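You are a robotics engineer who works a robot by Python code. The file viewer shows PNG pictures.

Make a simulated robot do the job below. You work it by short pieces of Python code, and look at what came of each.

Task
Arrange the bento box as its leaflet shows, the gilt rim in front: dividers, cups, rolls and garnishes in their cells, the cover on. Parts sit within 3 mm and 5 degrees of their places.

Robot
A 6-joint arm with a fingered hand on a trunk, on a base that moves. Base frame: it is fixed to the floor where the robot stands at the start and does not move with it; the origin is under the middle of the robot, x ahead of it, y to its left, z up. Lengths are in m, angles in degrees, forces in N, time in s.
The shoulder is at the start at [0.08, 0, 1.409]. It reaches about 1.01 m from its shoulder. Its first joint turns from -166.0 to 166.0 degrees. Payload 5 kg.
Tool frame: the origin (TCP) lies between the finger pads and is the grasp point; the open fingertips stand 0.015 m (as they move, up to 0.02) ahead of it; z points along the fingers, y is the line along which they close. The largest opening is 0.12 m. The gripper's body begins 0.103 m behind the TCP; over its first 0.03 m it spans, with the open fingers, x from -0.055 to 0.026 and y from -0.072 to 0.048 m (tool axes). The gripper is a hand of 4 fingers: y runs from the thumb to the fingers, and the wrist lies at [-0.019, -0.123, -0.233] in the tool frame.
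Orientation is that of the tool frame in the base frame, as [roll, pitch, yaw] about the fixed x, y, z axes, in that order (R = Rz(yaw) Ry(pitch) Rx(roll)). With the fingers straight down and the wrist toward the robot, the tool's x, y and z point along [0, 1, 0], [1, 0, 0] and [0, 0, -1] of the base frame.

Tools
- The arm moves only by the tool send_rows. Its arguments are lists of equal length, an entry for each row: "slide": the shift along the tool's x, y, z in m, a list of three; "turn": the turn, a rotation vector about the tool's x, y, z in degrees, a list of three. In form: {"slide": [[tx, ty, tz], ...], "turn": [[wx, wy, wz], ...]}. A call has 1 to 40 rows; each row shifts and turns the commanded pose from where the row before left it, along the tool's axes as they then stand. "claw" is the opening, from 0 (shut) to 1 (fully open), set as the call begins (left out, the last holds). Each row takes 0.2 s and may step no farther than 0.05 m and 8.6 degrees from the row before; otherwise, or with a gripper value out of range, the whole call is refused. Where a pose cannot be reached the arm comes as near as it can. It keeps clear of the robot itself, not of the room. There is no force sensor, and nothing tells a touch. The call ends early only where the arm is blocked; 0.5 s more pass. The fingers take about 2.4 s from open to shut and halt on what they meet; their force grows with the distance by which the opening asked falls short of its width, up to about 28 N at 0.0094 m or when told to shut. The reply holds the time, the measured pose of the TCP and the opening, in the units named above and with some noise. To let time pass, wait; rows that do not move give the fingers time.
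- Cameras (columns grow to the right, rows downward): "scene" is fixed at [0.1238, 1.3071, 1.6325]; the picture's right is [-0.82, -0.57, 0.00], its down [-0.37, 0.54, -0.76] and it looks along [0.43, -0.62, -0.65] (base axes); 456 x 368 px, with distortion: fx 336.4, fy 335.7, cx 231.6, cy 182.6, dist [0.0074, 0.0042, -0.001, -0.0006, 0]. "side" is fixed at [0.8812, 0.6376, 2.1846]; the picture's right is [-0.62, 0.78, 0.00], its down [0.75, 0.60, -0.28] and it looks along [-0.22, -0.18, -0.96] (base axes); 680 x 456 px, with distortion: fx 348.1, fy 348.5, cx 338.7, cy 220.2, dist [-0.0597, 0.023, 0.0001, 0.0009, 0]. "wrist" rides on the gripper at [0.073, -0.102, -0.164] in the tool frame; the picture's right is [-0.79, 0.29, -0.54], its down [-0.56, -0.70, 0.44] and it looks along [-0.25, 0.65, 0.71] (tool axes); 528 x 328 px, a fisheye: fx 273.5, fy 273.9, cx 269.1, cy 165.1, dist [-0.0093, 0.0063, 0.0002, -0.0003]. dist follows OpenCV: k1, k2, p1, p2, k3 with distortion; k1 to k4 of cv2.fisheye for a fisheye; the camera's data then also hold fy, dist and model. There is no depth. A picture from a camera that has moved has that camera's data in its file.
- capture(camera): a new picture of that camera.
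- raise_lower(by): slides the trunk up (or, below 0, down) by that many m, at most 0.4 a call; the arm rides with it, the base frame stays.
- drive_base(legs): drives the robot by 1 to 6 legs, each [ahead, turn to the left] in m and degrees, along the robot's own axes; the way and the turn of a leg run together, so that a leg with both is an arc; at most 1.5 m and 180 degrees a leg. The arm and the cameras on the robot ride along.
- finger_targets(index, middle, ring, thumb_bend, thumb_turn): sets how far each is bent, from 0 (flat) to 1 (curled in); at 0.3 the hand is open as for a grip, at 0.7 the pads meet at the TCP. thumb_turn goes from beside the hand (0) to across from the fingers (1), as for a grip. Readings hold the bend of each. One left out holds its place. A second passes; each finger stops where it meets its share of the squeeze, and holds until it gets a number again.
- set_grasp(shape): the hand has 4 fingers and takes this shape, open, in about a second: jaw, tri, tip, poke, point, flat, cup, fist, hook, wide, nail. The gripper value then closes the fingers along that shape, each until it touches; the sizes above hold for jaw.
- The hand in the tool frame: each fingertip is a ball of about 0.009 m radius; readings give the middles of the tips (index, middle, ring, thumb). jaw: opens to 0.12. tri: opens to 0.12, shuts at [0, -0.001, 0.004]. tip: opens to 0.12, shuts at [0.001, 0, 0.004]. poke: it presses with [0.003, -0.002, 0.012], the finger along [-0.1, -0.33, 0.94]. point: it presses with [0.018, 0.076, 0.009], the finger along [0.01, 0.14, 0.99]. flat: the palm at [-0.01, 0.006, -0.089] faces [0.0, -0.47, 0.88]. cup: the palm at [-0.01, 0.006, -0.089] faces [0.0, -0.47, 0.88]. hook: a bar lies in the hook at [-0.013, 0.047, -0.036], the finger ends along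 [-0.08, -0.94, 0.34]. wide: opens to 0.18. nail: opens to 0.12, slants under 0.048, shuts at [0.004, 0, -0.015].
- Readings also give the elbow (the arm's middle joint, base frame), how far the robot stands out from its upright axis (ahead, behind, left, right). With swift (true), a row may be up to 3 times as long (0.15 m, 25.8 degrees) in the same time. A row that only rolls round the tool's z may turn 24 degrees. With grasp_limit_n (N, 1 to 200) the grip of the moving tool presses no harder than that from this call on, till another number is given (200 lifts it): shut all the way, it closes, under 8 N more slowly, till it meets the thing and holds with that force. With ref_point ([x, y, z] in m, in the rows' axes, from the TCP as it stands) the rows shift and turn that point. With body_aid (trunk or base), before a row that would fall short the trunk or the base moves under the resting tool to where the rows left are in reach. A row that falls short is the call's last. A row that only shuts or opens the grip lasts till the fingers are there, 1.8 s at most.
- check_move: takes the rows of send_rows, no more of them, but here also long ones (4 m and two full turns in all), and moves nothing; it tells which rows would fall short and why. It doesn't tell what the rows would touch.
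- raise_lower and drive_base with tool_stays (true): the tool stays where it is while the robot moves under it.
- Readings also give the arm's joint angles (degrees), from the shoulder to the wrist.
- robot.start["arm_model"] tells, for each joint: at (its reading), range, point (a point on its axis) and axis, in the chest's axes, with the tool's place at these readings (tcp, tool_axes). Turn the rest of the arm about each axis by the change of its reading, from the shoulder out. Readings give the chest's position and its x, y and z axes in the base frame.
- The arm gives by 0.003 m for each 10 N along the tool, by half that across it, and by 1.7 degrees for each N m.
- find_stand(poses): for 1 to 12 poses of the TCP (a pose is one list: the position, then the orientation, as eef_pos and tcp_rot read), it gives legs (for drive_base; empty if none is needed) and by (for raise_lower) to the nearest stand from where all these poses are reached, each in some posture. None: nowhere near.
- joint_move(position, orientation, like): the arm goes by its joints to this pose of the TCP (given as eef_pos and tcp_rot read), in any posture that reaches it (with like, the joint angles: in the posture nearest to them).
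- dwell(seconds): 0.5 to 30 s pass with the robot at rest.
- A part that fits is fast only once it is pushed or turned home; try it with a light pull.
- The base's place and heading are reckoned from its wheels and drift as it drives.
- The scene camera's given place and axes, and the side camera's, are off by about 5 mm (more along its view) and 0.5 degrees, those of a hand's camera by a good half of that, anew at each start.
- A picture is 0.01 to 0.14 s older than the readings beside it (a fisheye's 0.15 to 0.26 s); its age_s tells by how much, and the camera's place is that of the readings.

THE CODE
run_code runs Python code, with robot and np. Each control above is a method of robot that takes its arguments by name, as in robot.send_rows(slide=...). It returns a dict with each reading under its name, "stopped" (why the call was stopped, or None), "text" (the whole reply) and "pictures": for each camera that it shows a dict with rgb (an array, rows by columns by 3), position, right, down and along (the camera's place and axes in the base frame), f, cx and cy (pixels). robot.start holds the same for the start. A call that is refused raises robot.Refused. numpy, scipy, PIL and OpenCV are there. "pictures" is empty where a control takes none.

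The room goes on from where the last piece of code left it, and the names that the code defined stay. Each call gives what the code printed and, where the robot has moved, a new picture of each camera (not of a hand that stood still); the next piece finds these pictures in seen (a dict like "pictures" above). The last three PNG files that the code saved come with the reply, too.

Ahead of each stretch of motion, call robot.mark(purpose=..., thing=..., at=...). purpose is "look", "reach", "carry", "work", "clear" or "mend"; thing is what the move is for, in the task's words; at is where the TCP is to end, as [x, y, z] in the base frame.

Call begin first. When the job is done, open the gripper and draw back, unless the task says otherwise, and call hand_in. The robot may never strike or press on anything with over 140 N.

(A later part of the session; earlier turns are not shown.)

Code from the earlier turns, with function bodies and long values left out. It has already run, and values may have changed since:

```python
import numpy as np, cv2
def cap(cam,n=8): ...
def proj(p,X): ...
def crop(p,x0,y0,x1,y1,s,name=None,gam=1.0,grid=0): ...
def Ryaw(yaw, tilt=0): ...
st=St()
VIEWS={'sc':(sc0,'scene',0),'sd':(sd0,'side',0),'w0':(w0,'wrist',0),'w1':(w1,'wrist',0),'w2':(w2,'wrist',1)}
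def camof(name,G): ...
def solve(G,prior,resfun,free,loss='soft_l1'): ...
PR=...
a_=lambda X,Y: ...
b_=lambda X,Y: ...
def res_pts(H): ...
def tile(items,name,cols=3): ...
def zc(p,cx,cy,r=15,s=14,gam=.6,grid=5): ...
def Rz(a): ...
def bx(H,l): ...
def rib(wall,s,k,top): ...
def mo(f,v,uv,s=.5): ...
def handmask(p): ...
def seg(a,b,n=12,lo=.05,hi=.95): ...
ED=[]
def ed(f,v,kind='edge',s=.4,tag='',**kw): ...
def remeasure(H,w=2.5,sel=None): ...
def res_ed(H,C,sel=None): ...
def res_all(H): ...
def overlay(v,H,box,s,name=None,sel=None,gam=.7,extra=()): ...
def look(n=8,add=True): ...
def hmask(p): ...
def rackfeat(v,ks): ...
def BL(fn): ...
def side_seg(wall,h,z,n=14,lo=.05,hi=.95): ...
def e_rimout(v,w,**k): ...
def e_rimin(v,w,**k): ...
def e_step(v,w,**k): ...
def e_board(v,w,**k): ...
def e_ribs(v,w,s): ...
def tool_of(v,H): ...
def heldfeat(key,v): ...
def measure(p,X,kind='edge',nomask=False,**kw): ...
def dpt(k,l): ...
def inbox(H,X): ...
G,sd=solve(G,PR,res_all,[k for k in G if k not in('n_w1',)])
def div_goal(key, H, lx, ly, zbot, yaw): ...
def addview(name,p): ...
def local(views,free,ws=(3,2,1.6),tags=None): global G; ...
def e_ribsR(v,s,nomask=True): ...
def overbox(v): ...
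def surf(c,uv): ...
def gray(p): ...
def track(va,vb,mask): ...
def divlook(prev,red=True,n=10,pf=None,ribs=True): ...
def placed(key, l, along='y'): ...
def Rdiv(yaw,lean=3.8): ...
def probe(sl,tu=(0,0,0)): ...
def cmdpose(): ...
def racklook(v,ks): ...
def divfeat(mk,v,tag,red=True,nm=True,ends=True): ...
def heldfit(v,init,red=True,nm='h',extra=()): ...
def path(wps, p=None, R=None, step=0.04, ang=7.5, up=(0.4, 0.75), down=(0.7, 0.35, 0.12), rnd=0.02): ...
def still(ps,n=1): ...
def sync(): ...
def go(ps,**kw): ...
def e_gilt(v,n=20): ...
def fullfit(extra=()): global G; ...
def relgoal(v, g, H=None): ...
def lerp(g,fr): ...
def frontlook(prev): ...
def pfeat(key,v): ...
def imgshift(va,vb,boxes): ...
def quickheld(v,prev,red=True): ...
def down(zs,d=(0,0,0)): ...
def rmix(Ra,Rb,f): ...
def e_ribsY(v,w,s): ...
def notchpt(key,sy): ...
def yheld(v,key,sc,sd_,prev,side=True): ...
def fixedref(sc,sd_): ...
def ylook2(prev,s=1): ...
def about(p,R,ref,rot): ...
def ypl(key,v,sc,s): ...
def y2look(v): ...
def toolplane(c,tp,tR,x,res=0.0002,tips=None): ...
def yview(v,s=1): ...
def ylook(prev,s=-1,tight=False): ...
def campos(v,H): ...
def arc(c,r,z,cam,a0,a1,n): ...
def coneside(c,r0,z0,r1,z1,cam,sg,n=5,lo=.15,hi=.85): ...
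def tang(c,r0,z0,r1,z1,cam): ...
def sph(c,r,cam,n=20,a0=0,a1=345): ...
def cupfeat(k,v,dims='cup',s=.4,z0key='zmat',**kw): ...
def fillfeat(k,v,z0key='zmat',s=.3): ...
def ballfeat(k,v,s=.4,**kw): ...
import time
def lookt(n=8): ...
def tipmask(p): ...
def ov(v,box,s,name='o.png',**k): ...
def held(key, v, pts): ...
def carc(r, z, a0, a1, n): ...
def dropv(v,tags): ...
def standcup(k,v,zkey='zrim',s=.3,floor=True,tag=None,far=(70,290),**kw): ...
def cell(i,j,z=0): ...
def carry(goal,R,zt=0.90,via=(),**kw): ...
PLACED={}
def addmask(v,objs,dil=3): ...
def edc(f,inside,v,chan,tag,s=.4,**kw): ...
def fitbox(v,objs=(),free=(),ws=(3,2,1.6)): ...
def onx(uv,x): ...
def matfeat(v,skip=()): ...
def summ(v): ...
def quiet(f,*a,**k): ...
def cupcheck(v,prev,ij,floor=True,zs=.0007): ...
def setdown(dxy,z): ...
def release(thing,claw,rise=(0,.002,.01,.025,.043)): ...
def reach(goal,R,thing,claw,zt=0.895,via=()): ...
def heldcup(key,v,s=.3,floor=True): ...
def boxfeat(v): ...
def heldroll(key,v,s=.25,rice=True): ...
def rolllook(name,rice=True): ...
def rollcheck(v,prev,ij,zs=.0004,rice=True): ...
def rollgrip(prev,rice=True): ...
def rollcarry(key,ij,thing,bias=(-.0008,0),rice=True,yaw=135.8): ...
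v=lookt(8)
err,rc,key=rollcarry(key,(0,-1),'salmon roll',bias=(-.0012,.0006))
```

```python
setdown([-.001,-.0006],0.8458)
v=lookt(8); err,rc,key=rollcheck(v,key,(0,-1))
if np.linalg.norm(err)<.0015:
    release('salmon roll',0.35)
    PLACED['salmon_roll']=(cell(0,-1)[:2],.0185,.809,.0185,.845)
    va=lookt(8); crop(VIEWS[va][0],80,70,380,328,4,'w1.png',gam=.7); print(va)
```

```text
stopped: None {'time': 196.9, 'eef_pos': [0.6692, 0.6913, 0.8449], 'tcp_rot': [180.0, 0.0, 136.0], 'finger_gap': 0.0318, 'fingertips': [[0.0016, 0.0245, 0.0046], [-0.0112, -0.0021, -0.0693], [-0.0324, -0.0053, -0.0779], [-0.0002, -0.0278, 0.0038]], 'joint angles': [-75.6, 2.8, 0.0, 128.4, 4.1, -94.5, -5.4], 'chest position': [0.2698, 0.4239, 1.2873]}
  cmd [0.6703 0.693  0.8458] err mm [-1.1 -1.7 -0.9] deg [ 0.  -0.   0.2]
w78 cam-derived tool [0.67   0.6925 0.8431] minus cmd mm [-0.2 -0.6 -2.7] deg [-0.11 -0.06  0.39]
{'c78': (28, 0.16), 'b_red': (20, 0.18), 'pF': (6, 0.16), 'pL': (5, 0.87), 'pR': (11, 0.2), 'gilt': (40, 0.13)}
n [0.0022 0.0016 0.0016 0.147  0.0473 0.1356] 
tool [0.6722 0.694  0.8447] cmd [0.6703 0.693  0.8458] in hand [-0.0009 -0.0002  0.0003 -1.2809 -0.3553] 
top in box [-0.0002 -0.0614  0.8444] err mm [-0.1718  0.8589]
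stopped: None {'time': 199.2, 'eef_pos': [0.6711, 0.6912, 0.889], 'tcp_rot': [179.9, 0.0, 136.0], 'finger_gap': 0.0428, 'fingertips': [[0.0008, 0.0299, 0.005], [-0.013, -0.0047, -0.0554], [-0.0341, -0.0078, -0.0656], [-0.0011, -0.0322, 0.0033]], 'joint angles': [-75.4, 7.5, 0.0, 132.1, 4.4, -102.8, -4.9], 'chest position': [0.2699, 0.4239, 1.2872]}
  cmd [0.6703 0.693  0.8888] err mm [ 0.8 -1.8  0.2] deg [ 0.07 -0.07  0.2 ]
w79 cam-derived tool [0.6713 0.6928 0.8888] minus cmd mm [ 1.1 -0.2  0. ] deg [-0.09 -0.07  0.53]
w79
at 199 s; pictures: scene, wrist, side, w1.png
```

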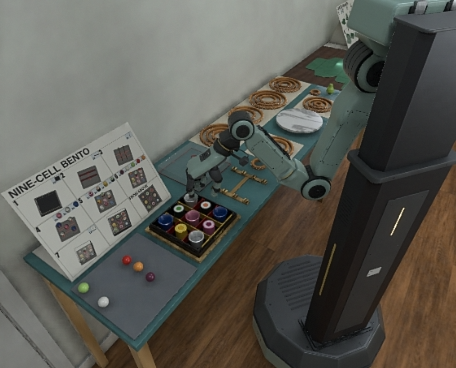

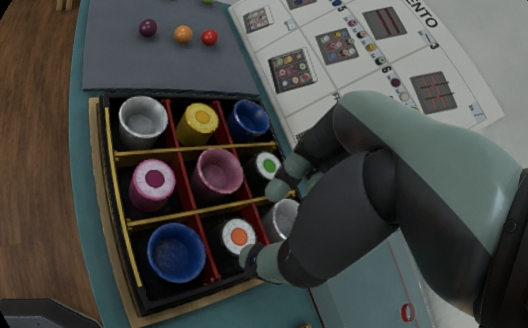

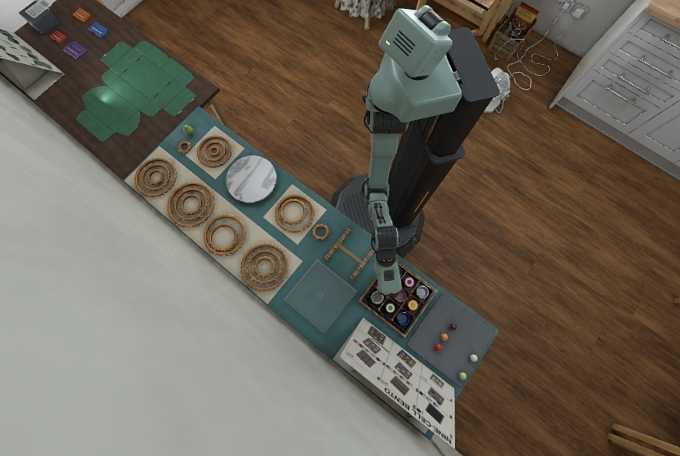

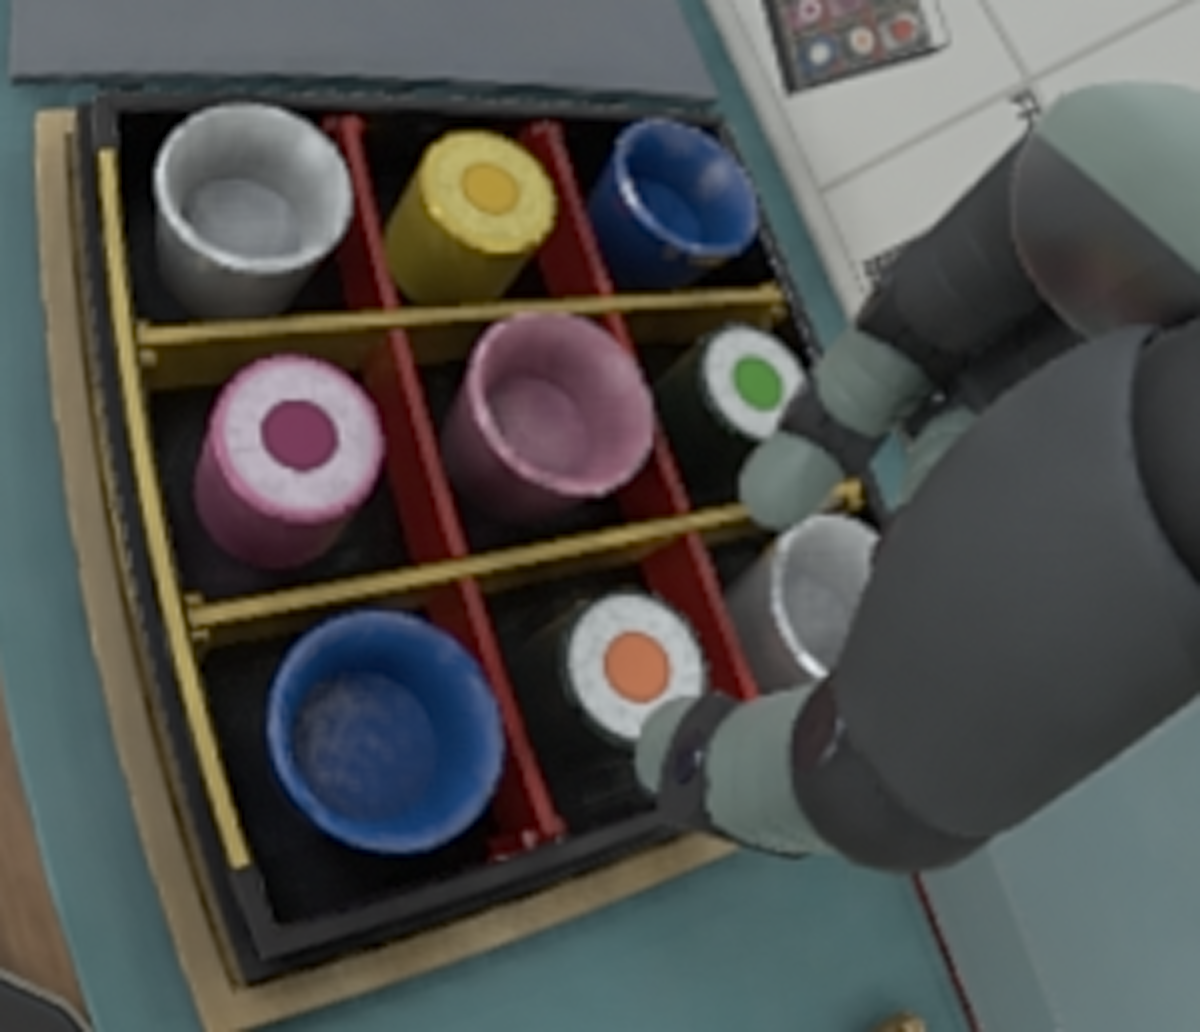

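```python
IJ={'P_blue1':(1,1),'P_pink':(0,0),'P_blue2':(-1,-1),'P_silverA':(-1,1),'P_silverB':(1,-1),'R_green':(1,0),'R_pink':(-1,0),'R_yellow':(0,1),'R_salmon':(0,-1)}
for k,ij in IJ.items():
    if k not in G: G[k]=cell(*ij)[:2].copy()
G['zroll']=0.844; PR['zroll']=(0.844,.002)
def prep(v):
    if any(e['v']==v and e['tag']=='gilt' for e in ED): return
    PR['n_'+v]=(np.zeros(6),np.array([.002]*3+[.15]*3)); G['n_'+v]=np.array([.0013,.0003,.0006,0,0,0])
    addmask(v,list(PLACED.values())); matfeat(v); boxfeat(v); quiet(local,[v],['n_'+v],ws=(3.5,3,2.5,2,1.6)); summ(v)
def handmask(v):
    return tipmask(dict(VIEWS[v][0]))
def visarc(v,f,tag,hm,s=.3,**kw):
    uv=np.round(proj(camof(v,G),f(G))).astype(int)
    ok=(uv[:,0]>5)&(uv[:,0]<522)&(uv[:,1]>5)&(uv[:,1]<322); ok[ok]&=hm[uv[ok,1],uv[ok,0]]==0
    runs=np.split(np.arange(len(ok)),np.where(np.diff(ok.astype(int))!=0)[0]+1)
    for r_ in runs:
        if ok[r_[0]] and len(r_)>=3: ed(lambda H,r_=r_:f(H)[r_],v,tag=tag,s=s,nomask=True,**kw)
def itemfeat(v,keys):
    hm=handmask(v); cam=campos(v,G); dropv(v,keys)
    for k in keys:
        if k[0]=='P':
            visarc(v,lambda H,k=k:arc(H[k],H['cupm'][0],H['zbox'],cam,70,290,20),k,hm,w=2.)
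            visarc(v,lambda H,k=k:arc(H[k],H['cupm'][1],H['zbox'],cam,-45,45,9),k,hm,w=1.4)
        else: visarc(v,lambda H,k=k:arc(H[k],H['rfill'],H['zroll'],cam,0,340,16),k,hm,s=.25,w=2.2,mincon=6)
def report(keys):
    print('zbox',round(G['zbox'],4),'zroll',round(G['zroll'],4))
    for k in keys: b=inbox(G,np.r_[G[k][:2],0])[:2]; print(' ',k,(b*1000).round(1),'err',((b-np.array(IJ[k])*.0623)*1000).round(1))
ALL=list(IJ)
cups=[k for k in ALL if k[0]=='P']
sv={'w59':cups,'w64':cups+['R_green'],'w69':cups+['R_green','R_pink'],'w74':cups+['R_green','R_pink','R_yellow'],'w77':cups+['R_green','R_pink','R_yellow'],'w79':ALL}
for v,ks in sv.items(): prep(v); itemfeat(v,ks)
quiet(local,list(sv),ALL+['zbox','zroll'],tags=ALL); report(ALL)
for v in sv: summ(v)
ov('w79',(90,80,320,310),5)
tile([crop(VIEWS['w42'][0],285,55,355,120,9,None,.9),crop(VIEWS['w62'][0],255,45,335,115,8,None,.9)],'l.png',2)
```

```text
{'b_red': (20, 0.32), 'b_orange': (18, 0.6), 'b_purple': (20, 0.4), 'pB': (9, 0.15), 'pF': (18, 0.17), 'pL': (7, 0.46), 'pR': (18, 0.15), 'gilt': (40, 0.16)}
{'b_red': (20, 0.28), 'b_orange': (20, 0.3), 'b_purple': (20, 0.29), 'pB': (8, 0.08), 'pF': (13, 0.19), 'pL': (18, 0.31), 'pR': (15, 0.25), 'gilt': (28, 0.22)}
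{'b_red': (20, 0.24), 'b_green': (20, 0.6), 'b_orange': (20, 0.6), 'b_white': (20, 0.72), 'b_purple': (20, 0.23), 'pF': (1, 0.13), 'pL': (6, 0.26), 'pR': (2, 0.81), 'gilt': (30, 0.18)}
{'b_red': (20, 0.29), 'b_green': (20, 0.44), 'b_orange': (20, 0.29), 'b_white': (20, 0.58), 'b_purple': (20, 0.3), 'pB': (2, 0.51), 'pF': (6, 0.1), 'pL': (9, 0.4), 'pR': (4, 0.15), 'gilt': (16, 0.12), 'boardL': (11, 0.21)}
{'b_red': (20, 0.35), 'b_orange': (20, 0.57), 'b_purple': (20, 0.15), 'pB': (4, 0.15), 'pF': (9, 0.39), 'pL': (8, 0.43), 'pR': (11, 0.2), 'gilt': (40, 0.17)}
zbox 0.846 zroll 0.8435
  P_blue1 [61.8 61.6] err [-0.5 -0.7]
  P_pink [0.6 0.6] err [0.6 0.6]
  P_blue2 [-62.  -62.5] err [ 0.3 -0.2]
  P_silverA [-62.6  61.8] err [-0.3 -0.5]
  P_silverB [ 76.6 296.1] err [ 14.3 358.4]
  R_green [60.5 -0.4] err [-1.8 -0.4]
  R_pink [-63.2   0.1] err [-0.9  0.1]
  R_yellow [-0.3 61.3] err [-0.3 -1. ]
  R_salmon [ -3.5 -63. ] err [-3.5 -0.7]
{'b_red': (20, 0.32), 'b_orange': (18, 0.6), 'b_purple': (20, 0.4), 'pB': (9, 0.15), 'pF': (18, 0.17), 'pL': (7, 0.46), 'pR': (18, 0.15), 'gilt': (40, 0.16), 'P_blue1': (29, 0.35), 'P_pink': (27, 0.39), 'P_blue2': (25, 0.46), 'P_silverA': (29, 0.37)}
{'b_red': (20, 0.28), 'b_orange': (20, 0.3), 'b_purple': (20, 0.29), 'pB': (8, 0.08), 'pF': (13, 0.19), 'pL': (18, 0.31), 'pR': (15, 0.25), 'gilt': (28, 0.22), 'P_blue1': (28, 0.48), 'P_pink': (27, 0.42), 'P_silverA': (29, 0.51), 'P_silverB': (14, 1.0), 'R_green': (16, 0.23)}
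{'b_red': (20, 0.24), 'b_green': (20, 0.6), 'b_orange': (20, 0.6), 'b_white': (20, 0.72), 'b_purple': (20, 0.23), 'pF': (1, 0.13), 'pL': (6, 0.26), 'pR': (2, 0.81), 'gilt': (30, 0.18), 'P_pink': (8, 0.21), 'P_blue2': (15, 0.74), 'P_silverA': (29, 0.51), 'P_silverB': (15, 1.05), 'R_pink': (16, 0.17)}
{'b_red': (20, 0.29), 'b_green': (20, 0.44), 'b_orange': (20, 0.29), 'b_white': (20, 0.58), 'b_purple': (20, 0.3), 'pB': (2, 0.51), 'pF': (6, 0.1), 'pL': (9, 0.4), 'pR': (4, 0.15), 'gilt': (16, 0.12), 'boardL': (11, 0.21), 'P_blue1': (7, 0.18), 'P_pink': (18, 0.41), 'P_silverA': (26, 0.67), 'P_silverB': (12, 1.06), 'R_pink': (4, 0.14), 'R_yellow': (16, 0.77)}
{'c77': (28, 0.16), 'b_red': (20, 0.27), 'b_orange': (20, 0.53), 'pB': (2, 0.41), 'pF': (7, 0.17), 'pL': (5, 0.71), 'pR': (12, 0.17), 'gilt': (40, 0.15), 'P_blue1': (29, 0.41), 'P_pink': (27, 0.64), 'P_blue2': (22, 0.52), 'P_silverA': (29, 0.29), 'R_pink': (16, 0.31), 'R_yellow': (16, 0.32)}
{'b_red': (20, 0.35), 'b_orange': (20, 0.57), 'b_purple': (20, 0.15), 'pB': (4, 0.15), 'pF': (9, 0.39), 'pL': (8, 0.43), 'pR': (11, 0.2), 'gilt': (40, 0.17), 'P_blue1': (28, 0.48), 'P_pink': (27, 0.68), 'P_blue2': (25, 0.49), 'P_silverA': (29, 0.45), 'P_silverB': (1, 0.29), 'R_green': (8, 0.25), 'R_pink': (16, 0.24), 'R_yellow': (16, 0.41), 'R_salmon': (16, 0.15)}
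at 199 s; pictures: o.png, l.png
```

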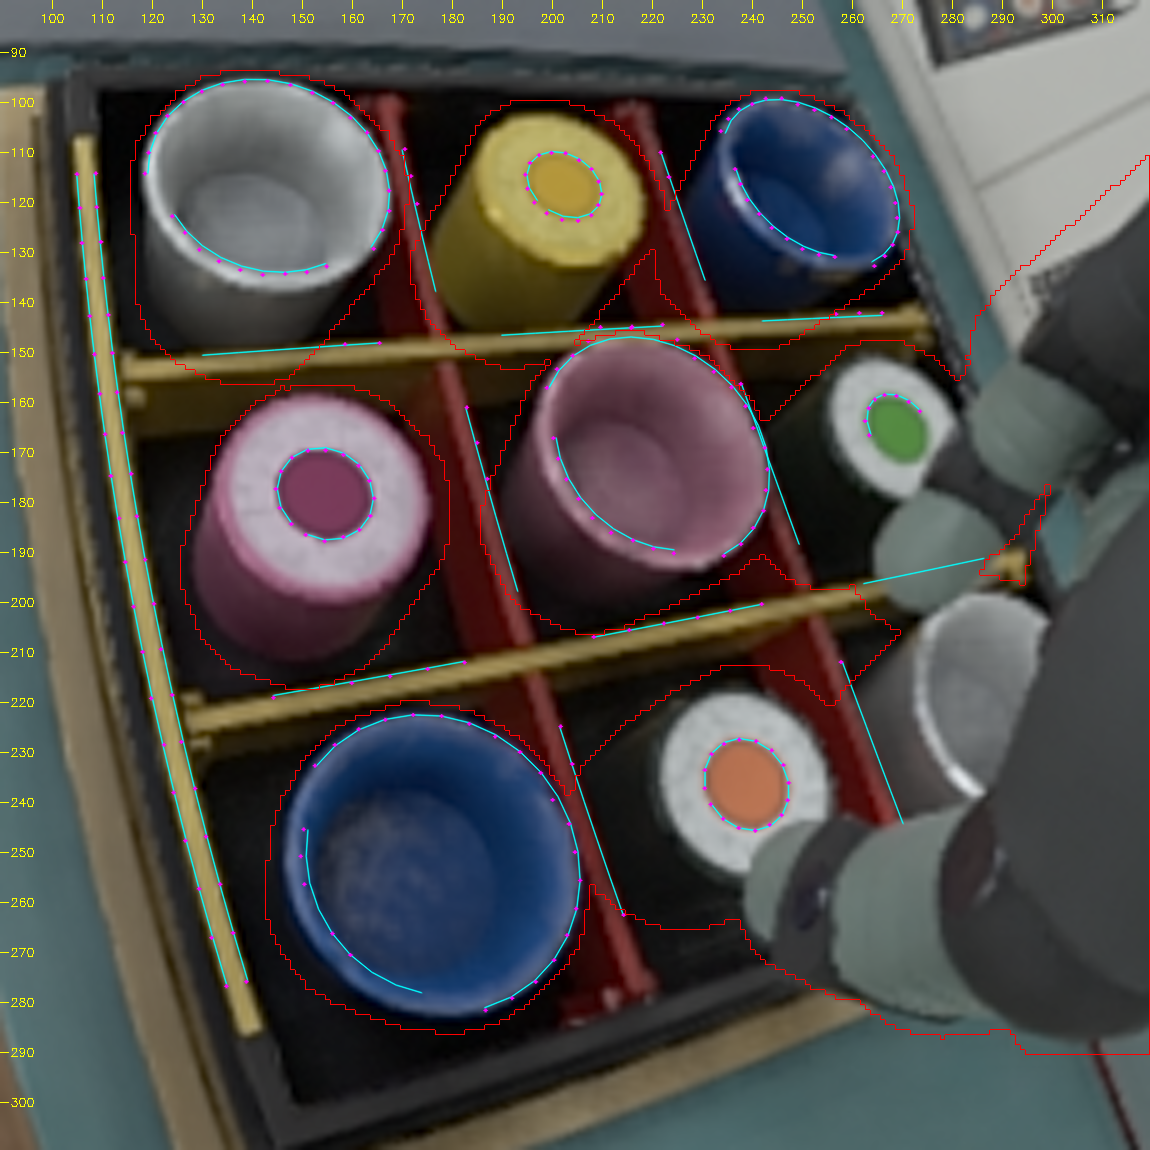

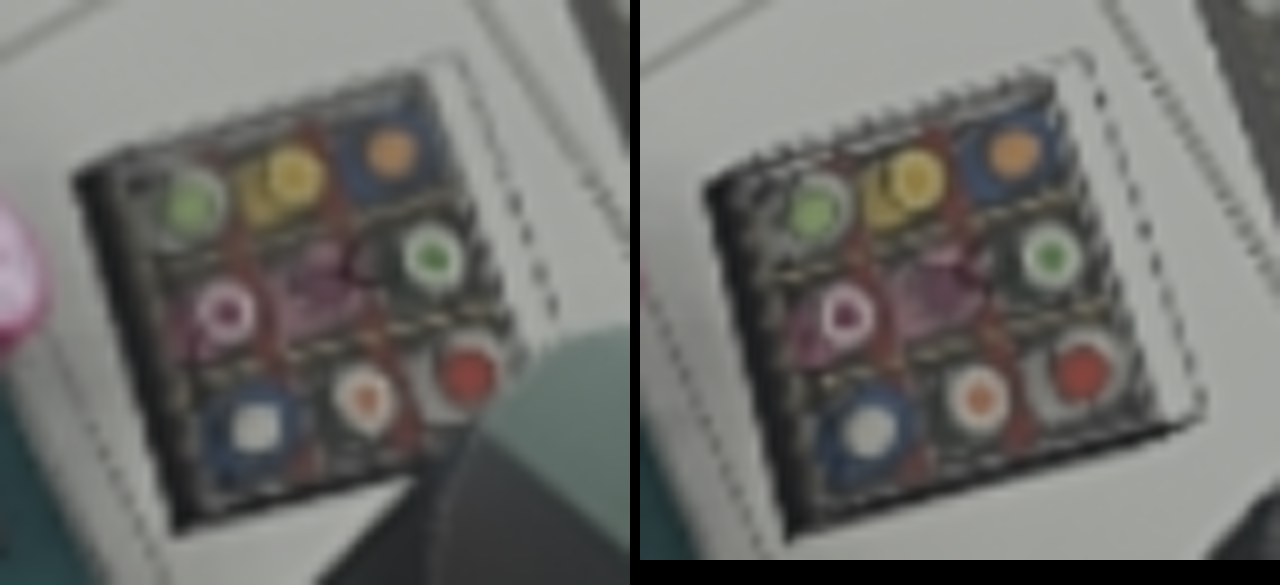

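```python
G['P_silverB']=cell(1,-1)[:2].copy()
v=lookt(12); prep(v); sv[v]=ALL
for vv,ks in sv.items(): itemfeat(vv,ks)
free=ALL+['zbox','zroll']+['n_'+x for x in sv]
t0=time.time(); quiet(local,list(sv),free,ws=(2,1.6)); report(ALL); print(time.time()-t0)
summ(v); print(G['n_'+v],G['n_w79'])
ov(v,(170,190,310,300),9,extra=[arc(cell(0,-1),.0164,G['zroll'],campos(v,G),0,360,40),bx(G,side_seg('R',.093,.8348)),bx(G,side_seg('R',.0986,.8348))])
VIEWS['sc80']=(cap('scene',16),'scene',0)
ex=[arc(cell(*IJ[k]),.0233 if k[0]=='P' else .0164,.846 if k[0]=='P' else .8435,[0,0,0],0,360,30) for k in ALL]
overlay('sc80',G,(150,188,240,250),14,'s.png',extra=ex)
```

```text
w80 cam-derived tool [0.6713 0.6928 0.8888] minus cmd mm [ 1.1 -0.2  0. ] deg [-0.09 -0.07  0.53]
{'b_red': (20, 0.35), 'b_orange': (20, 0.58), 'b_purple': (20, 0.15), 'pB': (4, 0.15), 'pF': (9, 0.39), 'pL': (8, 0.44), 'pR': (11, 0.2), 'gilt': (40, 0.17)}
zbox 0.846 zroll 0.8437
  P_blue1 [61.3 61.4] err [-1.  -0.9]
  P_pink [0.2 0.6] err [0.2 0.6]
  P_blue2 [-62.2 -62.4] err [ 0.1 -0.1]
  P_silverA [-62.7  61.6] err [-0.4 -0.7]
  P_silverB [ 59.3 -62.6] err [-3.  -0.3]
  R_green [60.1 -0.6] err [-2.2 -0.6]
  R_pink [-63.2   0.1] err [-0.9  0.1]
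  R_yellow [-0.7 61. ] err [-0.7 -1.3]
  R_salmon [ -3.5 -62.8] err [-3.5 -0.5]
24.681475400924683
{'b_red': (20, 0.34), 'b_orange': (20, 0.58), 'b_purple': (20, 0.14), 'pB': (4, 0.06), 'pF': (9, 0.48), 'pL': (8, 0.6), 'pR': (11, 0.19), 'gilt': (40, 0.18), 'P_blue1': (27, 0.33), 'P_pink': (27, 0.58), 'P_blue2': (27, 0.45), 'P_silverA': (29, 0.25), 'P_silverB': (3, 0.15), 'R_green': (12, 0.18), 'R_pink': (16, 0.17), 'R_yellow': (16, 0.24), 'R_salmon': (16, 0.14)}
[ 0.0022 -0.     -0.0039  0.3636 -0.1166 -0.0256] [ 0.0022 -0.0001 -0.0039  0.3682 -0.1078 -0.0276]
at 199 s; pictures: o.png, s.png
```

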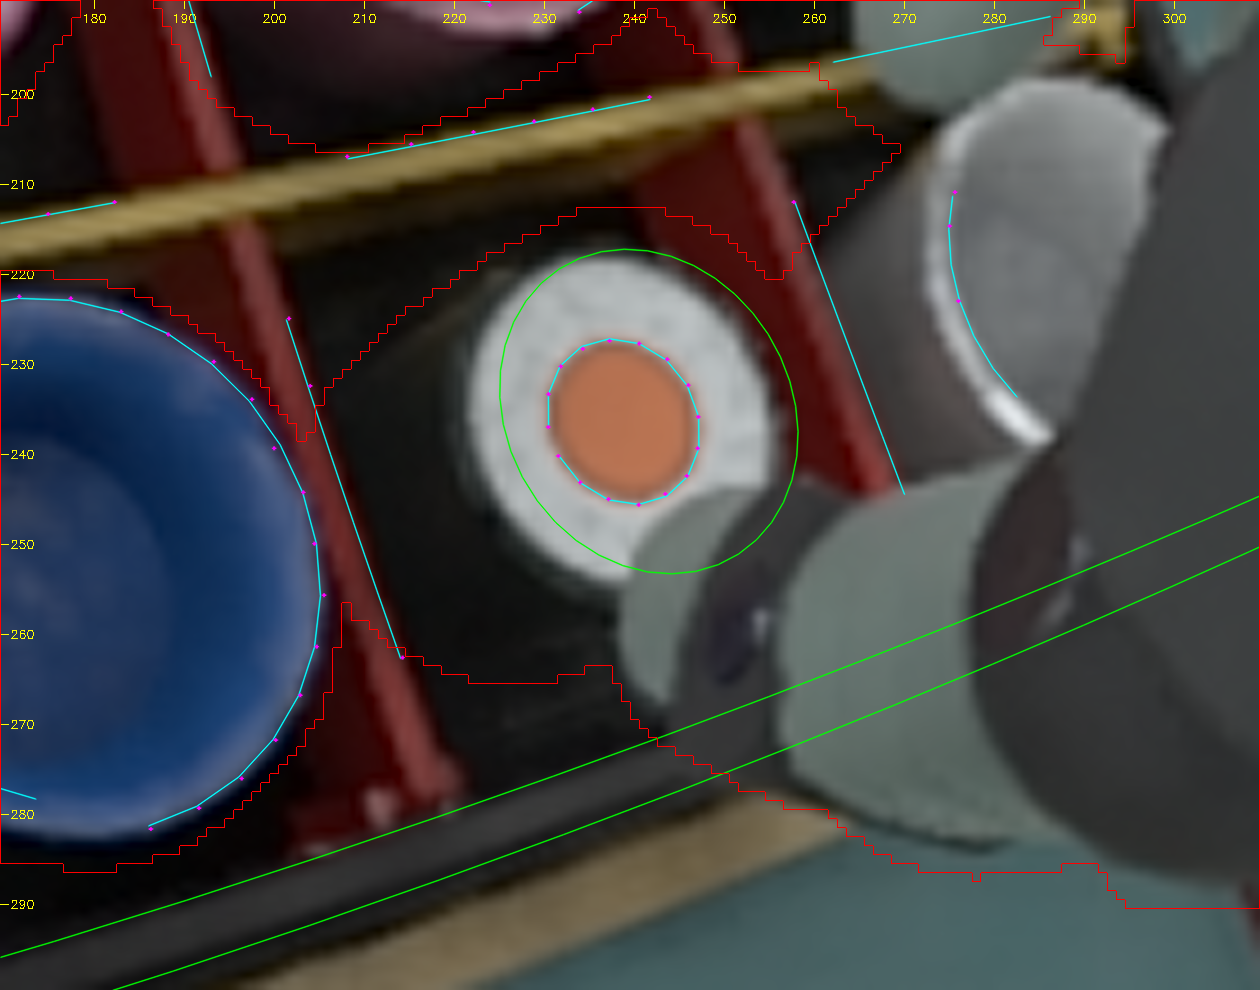

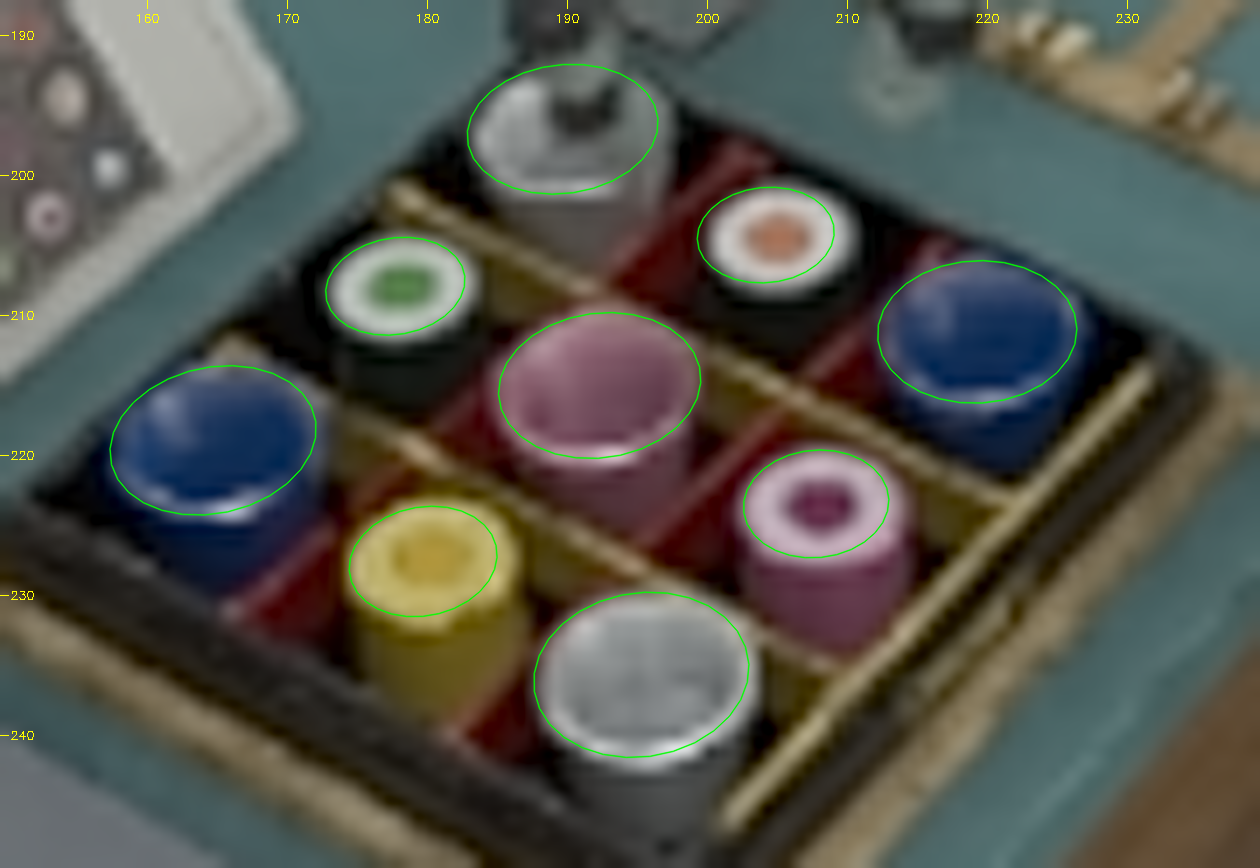

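```python
def bundle(views,gfree,ws=(1.8,1.6),iters=3,verbose=True):
    global G
    sel={v:[e for e in ED if e['v']==v] for v in views}
    vk=lambda v:[k for k in (('n_'+v,'c'+v[1:]) if v[0]=='w' else ()) if k in G and (k[0]=='n' or any(e['tag']==k for e in sel[v]))]
    keys=list(gfree)+[k for v in views for k in vk(v)]; idx={}; n=0
    for k in keys: idx[k]=np.arange(n,n+np.size(G[k])); n+=np.size(G[k])
    def rv_(H,v): 
        r=res_ed(H,{v:camof(v,H)},sel[v]); return np.concatenate(r) if r else np.zeros(0)
    def bump(H,k,j,d):
        H=dict(H)
        if np.ndim(H[k]): a=np.array(H[k],float); a[j]+=d; H[k]=a
        else: H[k]=H[k]+d
        return H
    for w in ws:
        remeasure(G,w,[e for v in views for e in sel[v]])
        for it in range(iters):
            if it==0: JJ={}
            A=np.zeros((n,n)); b=np.zeros(n)
            for v in views:
                r=rv_(G,v)
                if it==0:
                    ks=list(gfree)+vk(v); cols=np.concatenate([idx[k] for k in ks])
                    JJ[v]=(cols,np.array([(rv_(bump(G,k,j,1e-5),v)-r)/1e-5 for k in ks for j in range(np.size(G[k]))]).T)
                cols,J=JJ[v]; wt=1/(1+r*r/4); A[np.ix_(cols,cols)]+=J.T@(J*wt[:,None]); b[cols]-=J.T@(r*wt)
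            for k in keys:
                if k in PR: s_=np.broadcast_to(PR[k][1],np.size(G[k])); A[idx[k],idx[k]]+=1/s_**2; b[idx[k]]-=np.atleast_1d(G[k]-PR[k][0])/s_**2
                else: A[idx[k],idx[k]]+=1/.01**2
            dx=np.linalg.solve(A,b); G=dict(G)
            for k in keys: G[k]=G[k]+dx[idx[k]] if np.ndim(G[k]) else float(G[k]+dx[idx[k]][0])
    sd=np.sqrt(np.diag(np.linalg.inv(A)))
    if verbose:
        for k in gfree:
            if k not in IJ: print(k,np.round(G[k],4),'sd',np.round(sd[idx[k]],4))
def fixedfeat(v,keys,hidden=()):
    cam=campos(v,G); dropv(v,list(keys)+['gilt'])
    for k in keys:
        if k[0]=='P': ed(lambda H,k=k:arc(H[k],H['cupm'][0],H['zbox'],cam,75,285,14),v,tag=k,s=.25,w=1.2)
        else: ed(lambda H,k=k:arc(H[k],H['roll'][1]+(.002 if k=='R_yellow' else 0),H['zroll'],cam,*((75,285) if k in('R_yellow',) else (0,335)),14),v,tag=k,s=.2,w=1.2)
v='sc80'; fixedfeat(v,ALL)
for k in ['scA']: pass
G0=dict(G)
H=dict(G)
quiet(local,[v],['scene'],ws=(1.2,1.2)); summ(v); print(G['scene']-G0['scene'])
quiet(local,[v],ALL,ws=(1.2,1.2)); summ(v); report(ALL)
overlay('sc80',G,(150,188,240,250),14,'s.png')
Gs=dict(G); G=G0
```

```text
{'P_blue1': (14, 0.73), 'P_pink': (14, 0.36), 'P_blue2': (14, 0.45), 'P_silverA': (14, 0.33), 'P_silverB': (14, 0.49), 'R_green': (14, 0.1), 'R_pink': (14, 0.36), 'R_yellow': (14, 0.19), 'R_salmon': (14, 0.11)}
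[ 0.0121 -0.0029 -0.0103 -0.1263  0.1448 -0.2618]
{'P_blue1': (14, 0.6), 'P_pink': (14, 0.28), 'P_blue2': (14, 0.41), 'P_silverA': (14, 0.28), 'P_silverB': (14, 0.55), 'R_green': (14, 0.08), 'R_pink': (14, 0.31), 'R_yellow': (14, 0.09), 'R_salmon': (14, 0.06)}
zbox 0.846 zroll 0.8437
  P_blue1 [62.3 58.7] err [-0.  -3.6]
  P_pink [ 1.2 -0.4] err [ 1.2 -0.4]
  P_blue2 [-60.9 -64.7] err [ 1.4 -2.4]
  P_silverA [-62.3  60.8] err [ 0.  -1.5]
  P_silverB [ 58.7 -62. ] err [-3.6  0.3]
  R_green [59.9 -0.2] err [-2.4 -0.2]
  R_pink [-63.4   0.9] err [-1.1  0.9]
  R_yellow [-1.6 61.5] err [-1.6 -0.8]
  R_salmon [ -3.6 -62.3] err [-3.6 -0. ]
at 199 s; pictures: s.png
```

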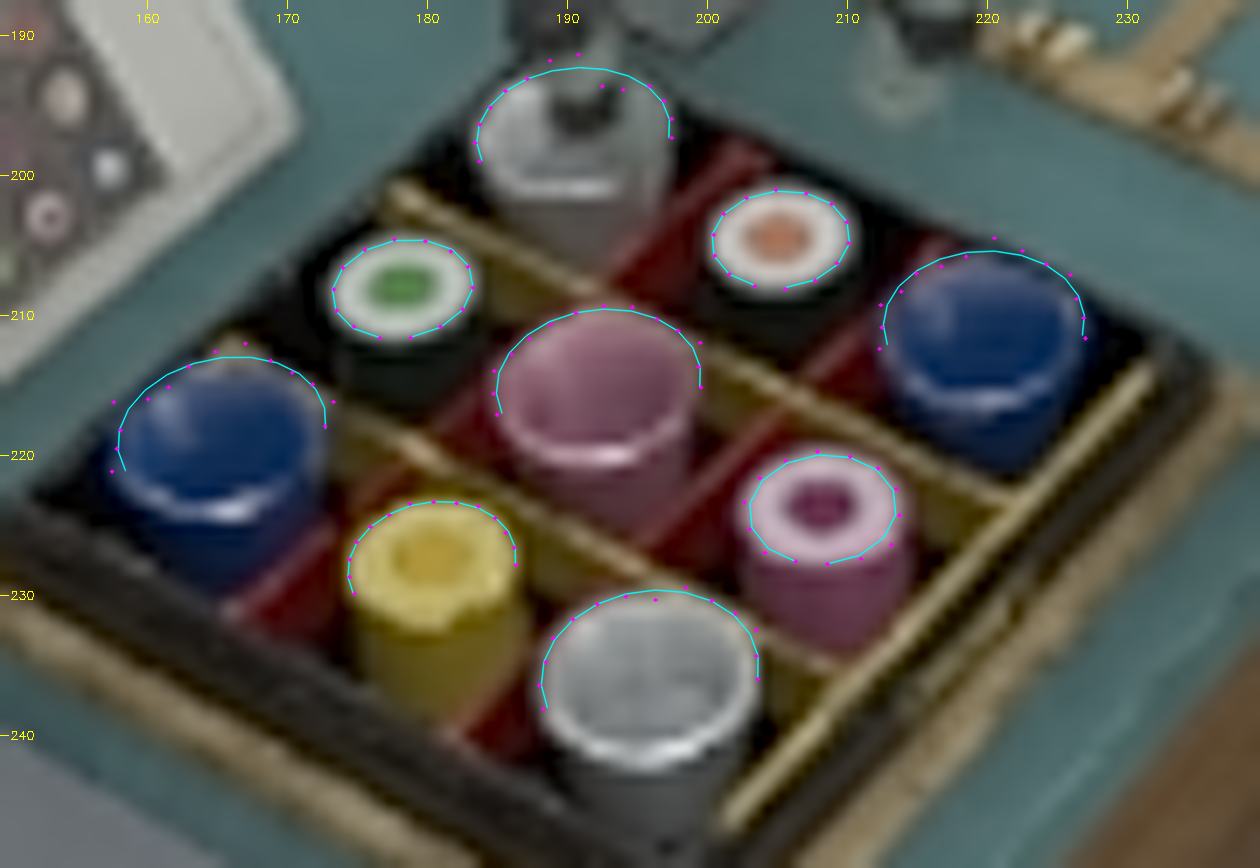

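```python
G0=dict(G); RK=['R_green','R_pink','R_yellow','R_salmon']
quiet(local,['sc80'],RK,ws=(1.2,1.2),tags=RK); report(RK); G=dict(G0)
for k in ['pB','pF','pL','pR','box','gilt','board','rim','mount']: print(k,G[k],PR.get(k))
# more views of the placed parts
for v,ks in {'w62':cups,'w63':cups,'w67':cups,'w68':cups,'w72':cups+['R_green','R_pink'],'w73':cups+['R_green','R_pink'],'w78':cups+['R_green','R_pink','R_yellow'],'w58':['P_blue1','P_pink','P_blue2','P_silverA'],'w57':['P_blue1','P_pink','P_blue2','P_silverA']}.items():
    itemfeat(v,ks); sv[v]=ks
print([ (v,sum(e['v']==v for e in ED)) for v in sv])
a=ov('w59',(190,180,310,290),6,None); b=ov('w64',(190,170,310,328),6,None); tile([a,b],'o.png',2)
```

```text
zbox 0.846 zroll 0.8437
  R_green [60.3 -0.2] err [-2.  -0.2]
  R_pink [-64.8   0.6] err [-2.5  0.6]
  R_yellow [-2.  61.9] err [-2.  -0.4]
  R_salmon [ -4.  -63.2] err [-4.  -0.9]
pB [ 0.0311 -0.0003  0.8336  0.8329  0.4467] (array([0.031, 0.   , 0.833, 0.833, 0.   ]), array([0.0007, 0.0005, 0.001 , 0.001 , 2.    ]))
pF [-0.0308 -0.0001  0.833   0.8329 -0.3209] (array([-0.031,  0.   ,  0.833,  0.833,  0.   ]), array([0.0007, 0.0005, 0.001 , 0.001 , 2.    ]))
pL [0.031  0.     0.8342 0.8332 0.1518] (array([0.031, 0.   , 0.833, 0.833, 0.   ]), array([0.0005, 0.0004, 0.01  , 0.01  , 2.    ]))
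pR [-0.031   0.      0.8347  0.8344 -0.6551] (array([-0.031,  0.   ,  0.833,  0.833,  0.   ]), array([0.0005, 0.0004, 0.01  , 0.01  , 2.    ]))
box [0.6721 0.7547 0.8057] None
gilt [0.0958 0.0803 0.8343] None
board [0.1121 0.8113] None
rim [0.093  0.0986 0.8348] None
mount [ 0.0021 -0.0022  0.0006 -0.2903 -0.2392  0.0713] (array([0., 0., 0., 0., 0., 0.]), array([0.003, 0.003, 0.003, 0.3  , 0.3  , 0.3  ]))
[('w59', 27), ('w64', 27), ('w69', 27), ('w74', 27), ('w77', 29), ('w79', 31), ('w80', 31), ('w62', 28), ('w63', 28), ('w67', 25), ('w68', 25), ('w72', 22), ('w73', 24), ('w78', 27), ('w58', 26), ('w57', 27)]
at 199 s; pictures: o.png
```

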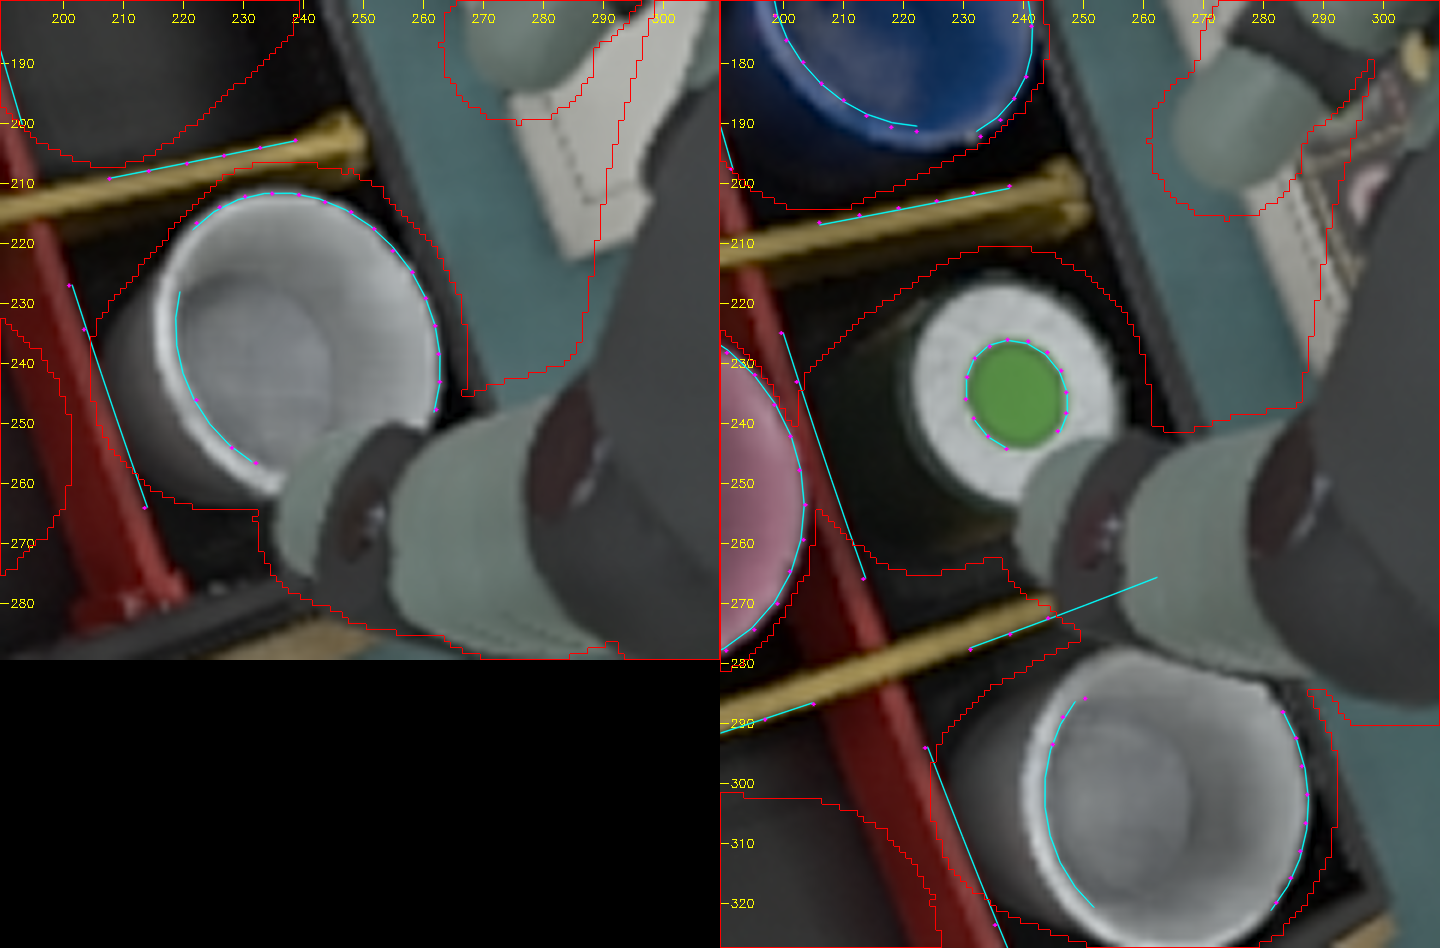

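```python
for v in sv:
    dropv(v,['rimoutB'])
    ed(BL(lambda H:side_seg('B',H['rim'][1],H['rim'][2],n=24,lo=.03,hi=.97)),v,tag='rimoutB',s=.4,mincon=15)
G0=dict(G)
PR['pL']=(np.array([.031,0,.8335,.8335,0]),np.array([.0007,.0004,.001,.001,2])); PR['pR']=(np.array([-.031,0,.8335,.8335,0]),np.array([.0007,.0004,.001,.001,2]))
PR['gilt']=(G['gilt'].copy(),np.array([.0005,.001,.001])); PR['rim']=(G['rim'].copy(),np.array([.0005,.0005,.001])); PR['box']=(G['box'].copy(),np.array([.001,.001,.2]))
PR['cupm']=(G['cupm'].copy(),np.array([.0003,.0003,.001,.001])); PR['rfill']=(G['rfill'],.0003)
t0=time.time()
bundle(list(sv),ALL+['zbox','zroll','pB','pF','pL','pR','gilt','rim','box','cupm','rfill'],ws=(1.8,1.6,1.6))
print(time.time()-t0); report(ALL)
for v in sv: print(v,(G['n_'+v]*[1e3,1e3,1e3,1,1,1]).round(2),end=' '); summ(v)
```

```text
zbox 0.8454 sd [0.0001]
zroll 0.8434 sd [0.0002]
pB [0.0312 0.     0.8338 0.8335 0.2838] sd [0.0005 0.0005 0.0005 0.0005 1.7784]
pF [-0.0312  0.      0.8342  0.8335 -0.3358] sd [0.0004 0.0005 0.0003 0.0003 1.7608]
pL [ 0.0311 -0.      0.8341  0.8346  0.1804] sd [0.0004 0.0004 0.0002 0.0003 1.7214]
pR [-0.0313 -0.      0.8343  0.8345 -0.4545] sd [0.0004 0.0004 0.0003 0.0003 1.723 ]
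gilt [0.096  0.0804 0.8355] sd [0.0003 0.001  0.0002]
rim [0.093  0.0988 0.8338] sd [0.0005 0.0004 0.0003]
box [0.6719 0.755  0.7134] sd [0.0003 0.0001 0.027 ]
cupm [0.0236 0.0207 0.0168 0.0203] sd [0.     0.     0.0005 0.0007]
rfill 0.0084 sd [0.]
11.469885110855103
zbox 0.8454 zroll 0.8434
  P_blue1 [62.4 62.1] err [ 0.1 -0.2]
  P_pink [0.8 0.7] err [0.8 0.7]
  P_blue2 [-62.  -62.9] err [ 0.3 -0.6]
  P_silverA [-62.6  62.1] err [-0.3 -0.2]
  P_silverB [ 60.5 -63.1] err [-1.8 -0.8]
  R_green [61.  -0.5] err [-1.3 -0.5]
  R_pink [-63.1   0.2] err [-0.8  0.2]
  R_yellow [-0.3 61.3] err [-0.3 -1. ]
  R_salmon [ -2.8 -63.2] err [-2.8 -0.9]
w59 [ 1.79  1.4  -1.72  0.02 -0.1  -0.1 ] {'b_red': (20, 0.31), 'b_orange': (18, 0.59), 'b_purple': (20, 0.41), 'pB': (9, 0.09), 'pF': (18, 0.11), 'pL': (7, 0.09), 'pR': (18, 0.11), 'gilt': (40, 0.18), 'P_blue1': (29, 0.25), 'P_pink': (27, 0.37), 'P_blue2': (26, 0.22), 'P_silverA': (29, 0.21), 'P_silverB': (23, 0.25), 'rimoutB': (21, 0.14)}
w64 [ 0.51  0.58 -0.16 -0.06 -0.14  0.02] {'b_red': (20, 0.26), 'b_orange': (20, 0.28), 'b_purple': (20, 0.33), 'pB': (9, 0.06), 'pF': (13, 0.06), 'pL': (18, 0.23), 'pR': (15, 0.18), 'gilt': (28, 0.21), 'P_blue1': (28, 0.4), 'P_pink': (26, 0.36), 'P_silverA': (28, 0.33), 'P_silverB': (17, 0.24), 'R_green': (14, 0.24), 'rimoutB': (18, 0.14)}
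w69 [ 1.46  0.13 -2.78  0.16  0.04  0.02] {'b_red': (20, 0.27), 'b_green': (20, 0.59), 'b_orange': (20, 0.5), 'b_white': (20, 0.79), 'b_purple': (20, 0.19), 'pF': (2, 0.3), 'pL': (6, 0.17), 'pR': (2, 0.26), 'gilt': (29, 0.18), 'P_pink': (9, 0.22), 'P_blue2': (17, 0.5), 'P_silverA': (29, 0.23), 'P_silverB': (8, 0.09), 'R_pink': (16, 0.14), 'rimoutB': (1, 0.16)}
w74 [ 2.32  0.74 -0.25  0.08 -0.16  0.08] {'b_red': (20, 0.29), 'b_green': (20, 0.47), 'b_orange': (20, 0.31), 'b_white': (20, 0.63), 'b_purple': (20, 0.27), 'pB': (2, 0.08), 'pF': (6, 0.13), 'pL': (8, 0.16), 'pR': (4, 0.19), 'gilt': (16, 0.12), 'boardL': (11, 0.21), 'P_blue1': (6, 0.14), 'P_pink': (18, 0.34), 'P_silverA': (28, 0.52), 'P_silverB': (12, 0.2), 'R_pink': (4, 0.11), 'R_yellow': (15, 0.43), 'rimoutB': (4, 0.41)}
w77 [1.88 0.69 0.27 0.1  0.12 0.09] {'c77': (28, 0.15), 'b_red': (20, 0.26), 'b_orange': (20, 0.33), 'pB': (1, 0.21), 'pF': (8, 0.15), 'pL': (5, 0.33), 'pR': (12, 0.14), 'gilt': (40, 0.14), 'P_blue1': (28, 0.31), 'P_pink': (28, 0.6), 'P_blue2': (28, 0.58), 'P_silverA': (29, 0.17), 'R_green': (4, 0.13), 'R_pink': (16, 0.19), 'R_yellow': (16, 0.26), 'rimoutB': (3, 0.38)}
w79 [ 1.55 -0.21 -2.46  0.18 -0.11 -0.1 ] {'b_red': (20, 0.29), 'b_orange': (20, 0.49), 'b_purple': (20, 0.2), 'pB': (4, 0.11), 'pF': (10, 0.64), 'pL': (8, 0.18), 'pR': (11, 0.24), 'gilt': (40, 0.13), 'P_blue1': (27, 0.29), 'P_pink': (27, 0.56), 'P_blue2': (29, 0.49), 'P_silverA': (29, 0.17), 'P_silverB': (7, 0.18), 'R_green': (12, 0.13), 'R_pink': (16, 0.18), 'R_yellow': (16, 0.29), 'R_salmon': (16, 0.13), 'rimoutB': (4, 0.16)}
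w80 [ 1.54 -0.21 -2.45  0.18 -0.11 -0.1 ] {'b_red': (20, 0.29), 'b_orange': (20, 0.49), 'b_purple': (20, 0.19), 'pB': (4, 0.1), 'pF': (10, 0.64), 'pL': (8, 0.18), 'pR': (11, 0.23), 'gilt': (40, 0.13), 'P_blue1': (27, 0.29), 'P_pink': (27, 0.56), 'P_blue2': (28, 0.45), 'P_silverA': (29, 0.17), 'P_silverB': (7, 0.18), 'R_green': (12, 0.13), 'R_pink': (16, 0.18), 'R_yellow': (16, 0.23), 'R_salmon': (16, 0.14), 'rimoutB': (4, 0.15)}
w62 [ 2.03  0.86 -0.62 -0.03  0.04  0.02] {'c62': (28, 0.15), 'b_red': (20, 0.22), 'pink_roll': (14, 0.18), 'b_orange': (20, 0.42), 'b_purple': (20, 0.31), 'pB': (9, 0.09), 'pF': (13, 0.08), 'pL': (18, 0.15), 'pR': (13, 0.12), 'gilt': (28, 0.3), 'P_blue1': (28, 0.38), 'P_pink': (25, 0.53), 'P_silverA': (29, 0.21), 'P_silverB': (14, 0.42), 'rimoutB': (7, 0.17)}
w63 [ 1.37  0.33  0.68 -0.01  0.03 -0.04] {'c63': (28, 0.15), 'b_red': (20, 0.3), 'pink_roll': (14, 0.14), 'b_orange': (20, 0.49), 'b_purple': (20, 0.31), 'pB': (8, 0.09), 'pF': (13, 0.07), 'pL': (18, 0.14), 'pR': (12, 0.08), 'gilt': (28, 0.3), 'P_blue1': (27, 0.41), 'P_pink': (28, 0.52), 'P_silverA': (29, 0.24), 'P_silverB': (14, 0.44), 'rimoutB': (6, 0.27)}
w67 [ 1.4   0.93  0.63  0.08 -0.03  0.04] {'c67': (28, 0.33), 'b_red': (20, 0.26), 'b_orange': (20, 0.44), 'b_purple': (20, 0.23), 'pF': (2, 0.2), 'pL': (6, 0.18), 'pR': (1, 0.52), 'gilt': (32, 0.19), 'P_blue2': (13, 0.33), 'P_silverA': (29, 0.29), 'P_silverB': (13, 0.19), 'rimoutB': (1, 0.4)}
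w68 [ 2.21  0.52  0.31 -0.01  0.05  0.02] {'c68': (28, 0.39), 'b_red': (20, 0.22), 'b_orange': (20, 0.58), 'b_purple': (20, 0.22), 'pF': (1, 0.24), 'pL': (6, 0.24), 'gilt': (28, 0.2), 'P_blue2': (13, 0.27), 'P_silverA': (29, 0.24), 'P_silverB': (15, 0.2)}
w72 [ 0.54  0.21  0.47 -0.11 -0.08  0.04] {'c72': (18, 0.15), 'b_red': (20, 0.23), 'b_green': (20, 0.7), 'b_orange': (20, 0.48), 'b_purple': (20, 0.26), 'pF': (6, 0.16), 'pL': (7, 0.18), 'pR': (4, 0.18), 'gilt': (15, 0.12), 'boardL': (10, 0.25), 'P_pink': (14, 0.37), 'P_silverA': (29, 0.53), 'P_silverB': (8, 0.15), 'R_green': (6, 0.11), 'rimoutB': (4, 0.07)}
w73 [-0.26  0.75  0.3  -0.05 -0.01 -0.  ] {'c73': (18, 0.13), 'b_red': (20, 0.27), 'b_green': (20, 0.63), 'b_orange': (20, 0.27), 'b_purple': (20, 0.23), 'pF': (2, 0.25), 'pL': (6, 0.16), 'pR': (5, 0.22), 'gilt': (15, 0.17), 'boardL': (10, 0.2), 'P_pink': (14, 0.38), 'P_silverA': (28, 0.55), 'P_silverB': (10, 0.19), 'R_green': (8, 0.1), 'rimoutB': (4, 0.24)}
w78 [1.85 1.53 1.65 0.16 0.13 0.11] {'c78': (28, 0.15), 'b_red': (20, 0.2), 'pF': (6, 0.19), 'pL': (5, 0.18), 'pR': (11, 0.19), 'gilt': (40, 0.13), 'P_blue1': (29, 0.31), 'P_pink': (27, 0.46), 'P_blue2': (29, 0.58), 'P_silverA': (29, 0.19), 'R_pink': (16, 0.21), 'R_yellow': (16, 0.22), 'rimoutB': (2, 0.57)}
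w58 [ 2.25  0.63  2.07 -0.05 -0.07 -0.1 ] {'c58': (33, 0.44), 'pink_roll': (14, 0.1), 'pB': (8, 0.07), 'pF': (18, 0.18), 'pL': (6, 0.32), 'pR': (18, 0.23), 'gilt': (40, 0.25), 'P_blue1': (29, 0.19), 'P_pink': (28, 0.63), 'P_blue2': (26, 0.28), 'P_silverA': (29, 0.19), 'rimoutB': (9, 0.24)}
w57 [ 1.93  0.27  0.67 -0.    0.06 -0.03] {'c57': (33, 0.5), 'pink_roll': (14, 0.15), 'green_roll': (14, 0.23), 'pB': (10, 0.05), 'pF': (18, 0.1), 'pL': (6, 0.15), 'pR': (18, 0.16), 'gilt': (40, 0.26), 'P_blue1': (29, 0.28), 'P_pink': (27, 0.61), 'P_blue2': (26, 0.44), 'P_silverA': (29, 0.24), 'rimoutB': (9, 0.26)}
at 199 s; pictures: none, as the robot has not moved
```

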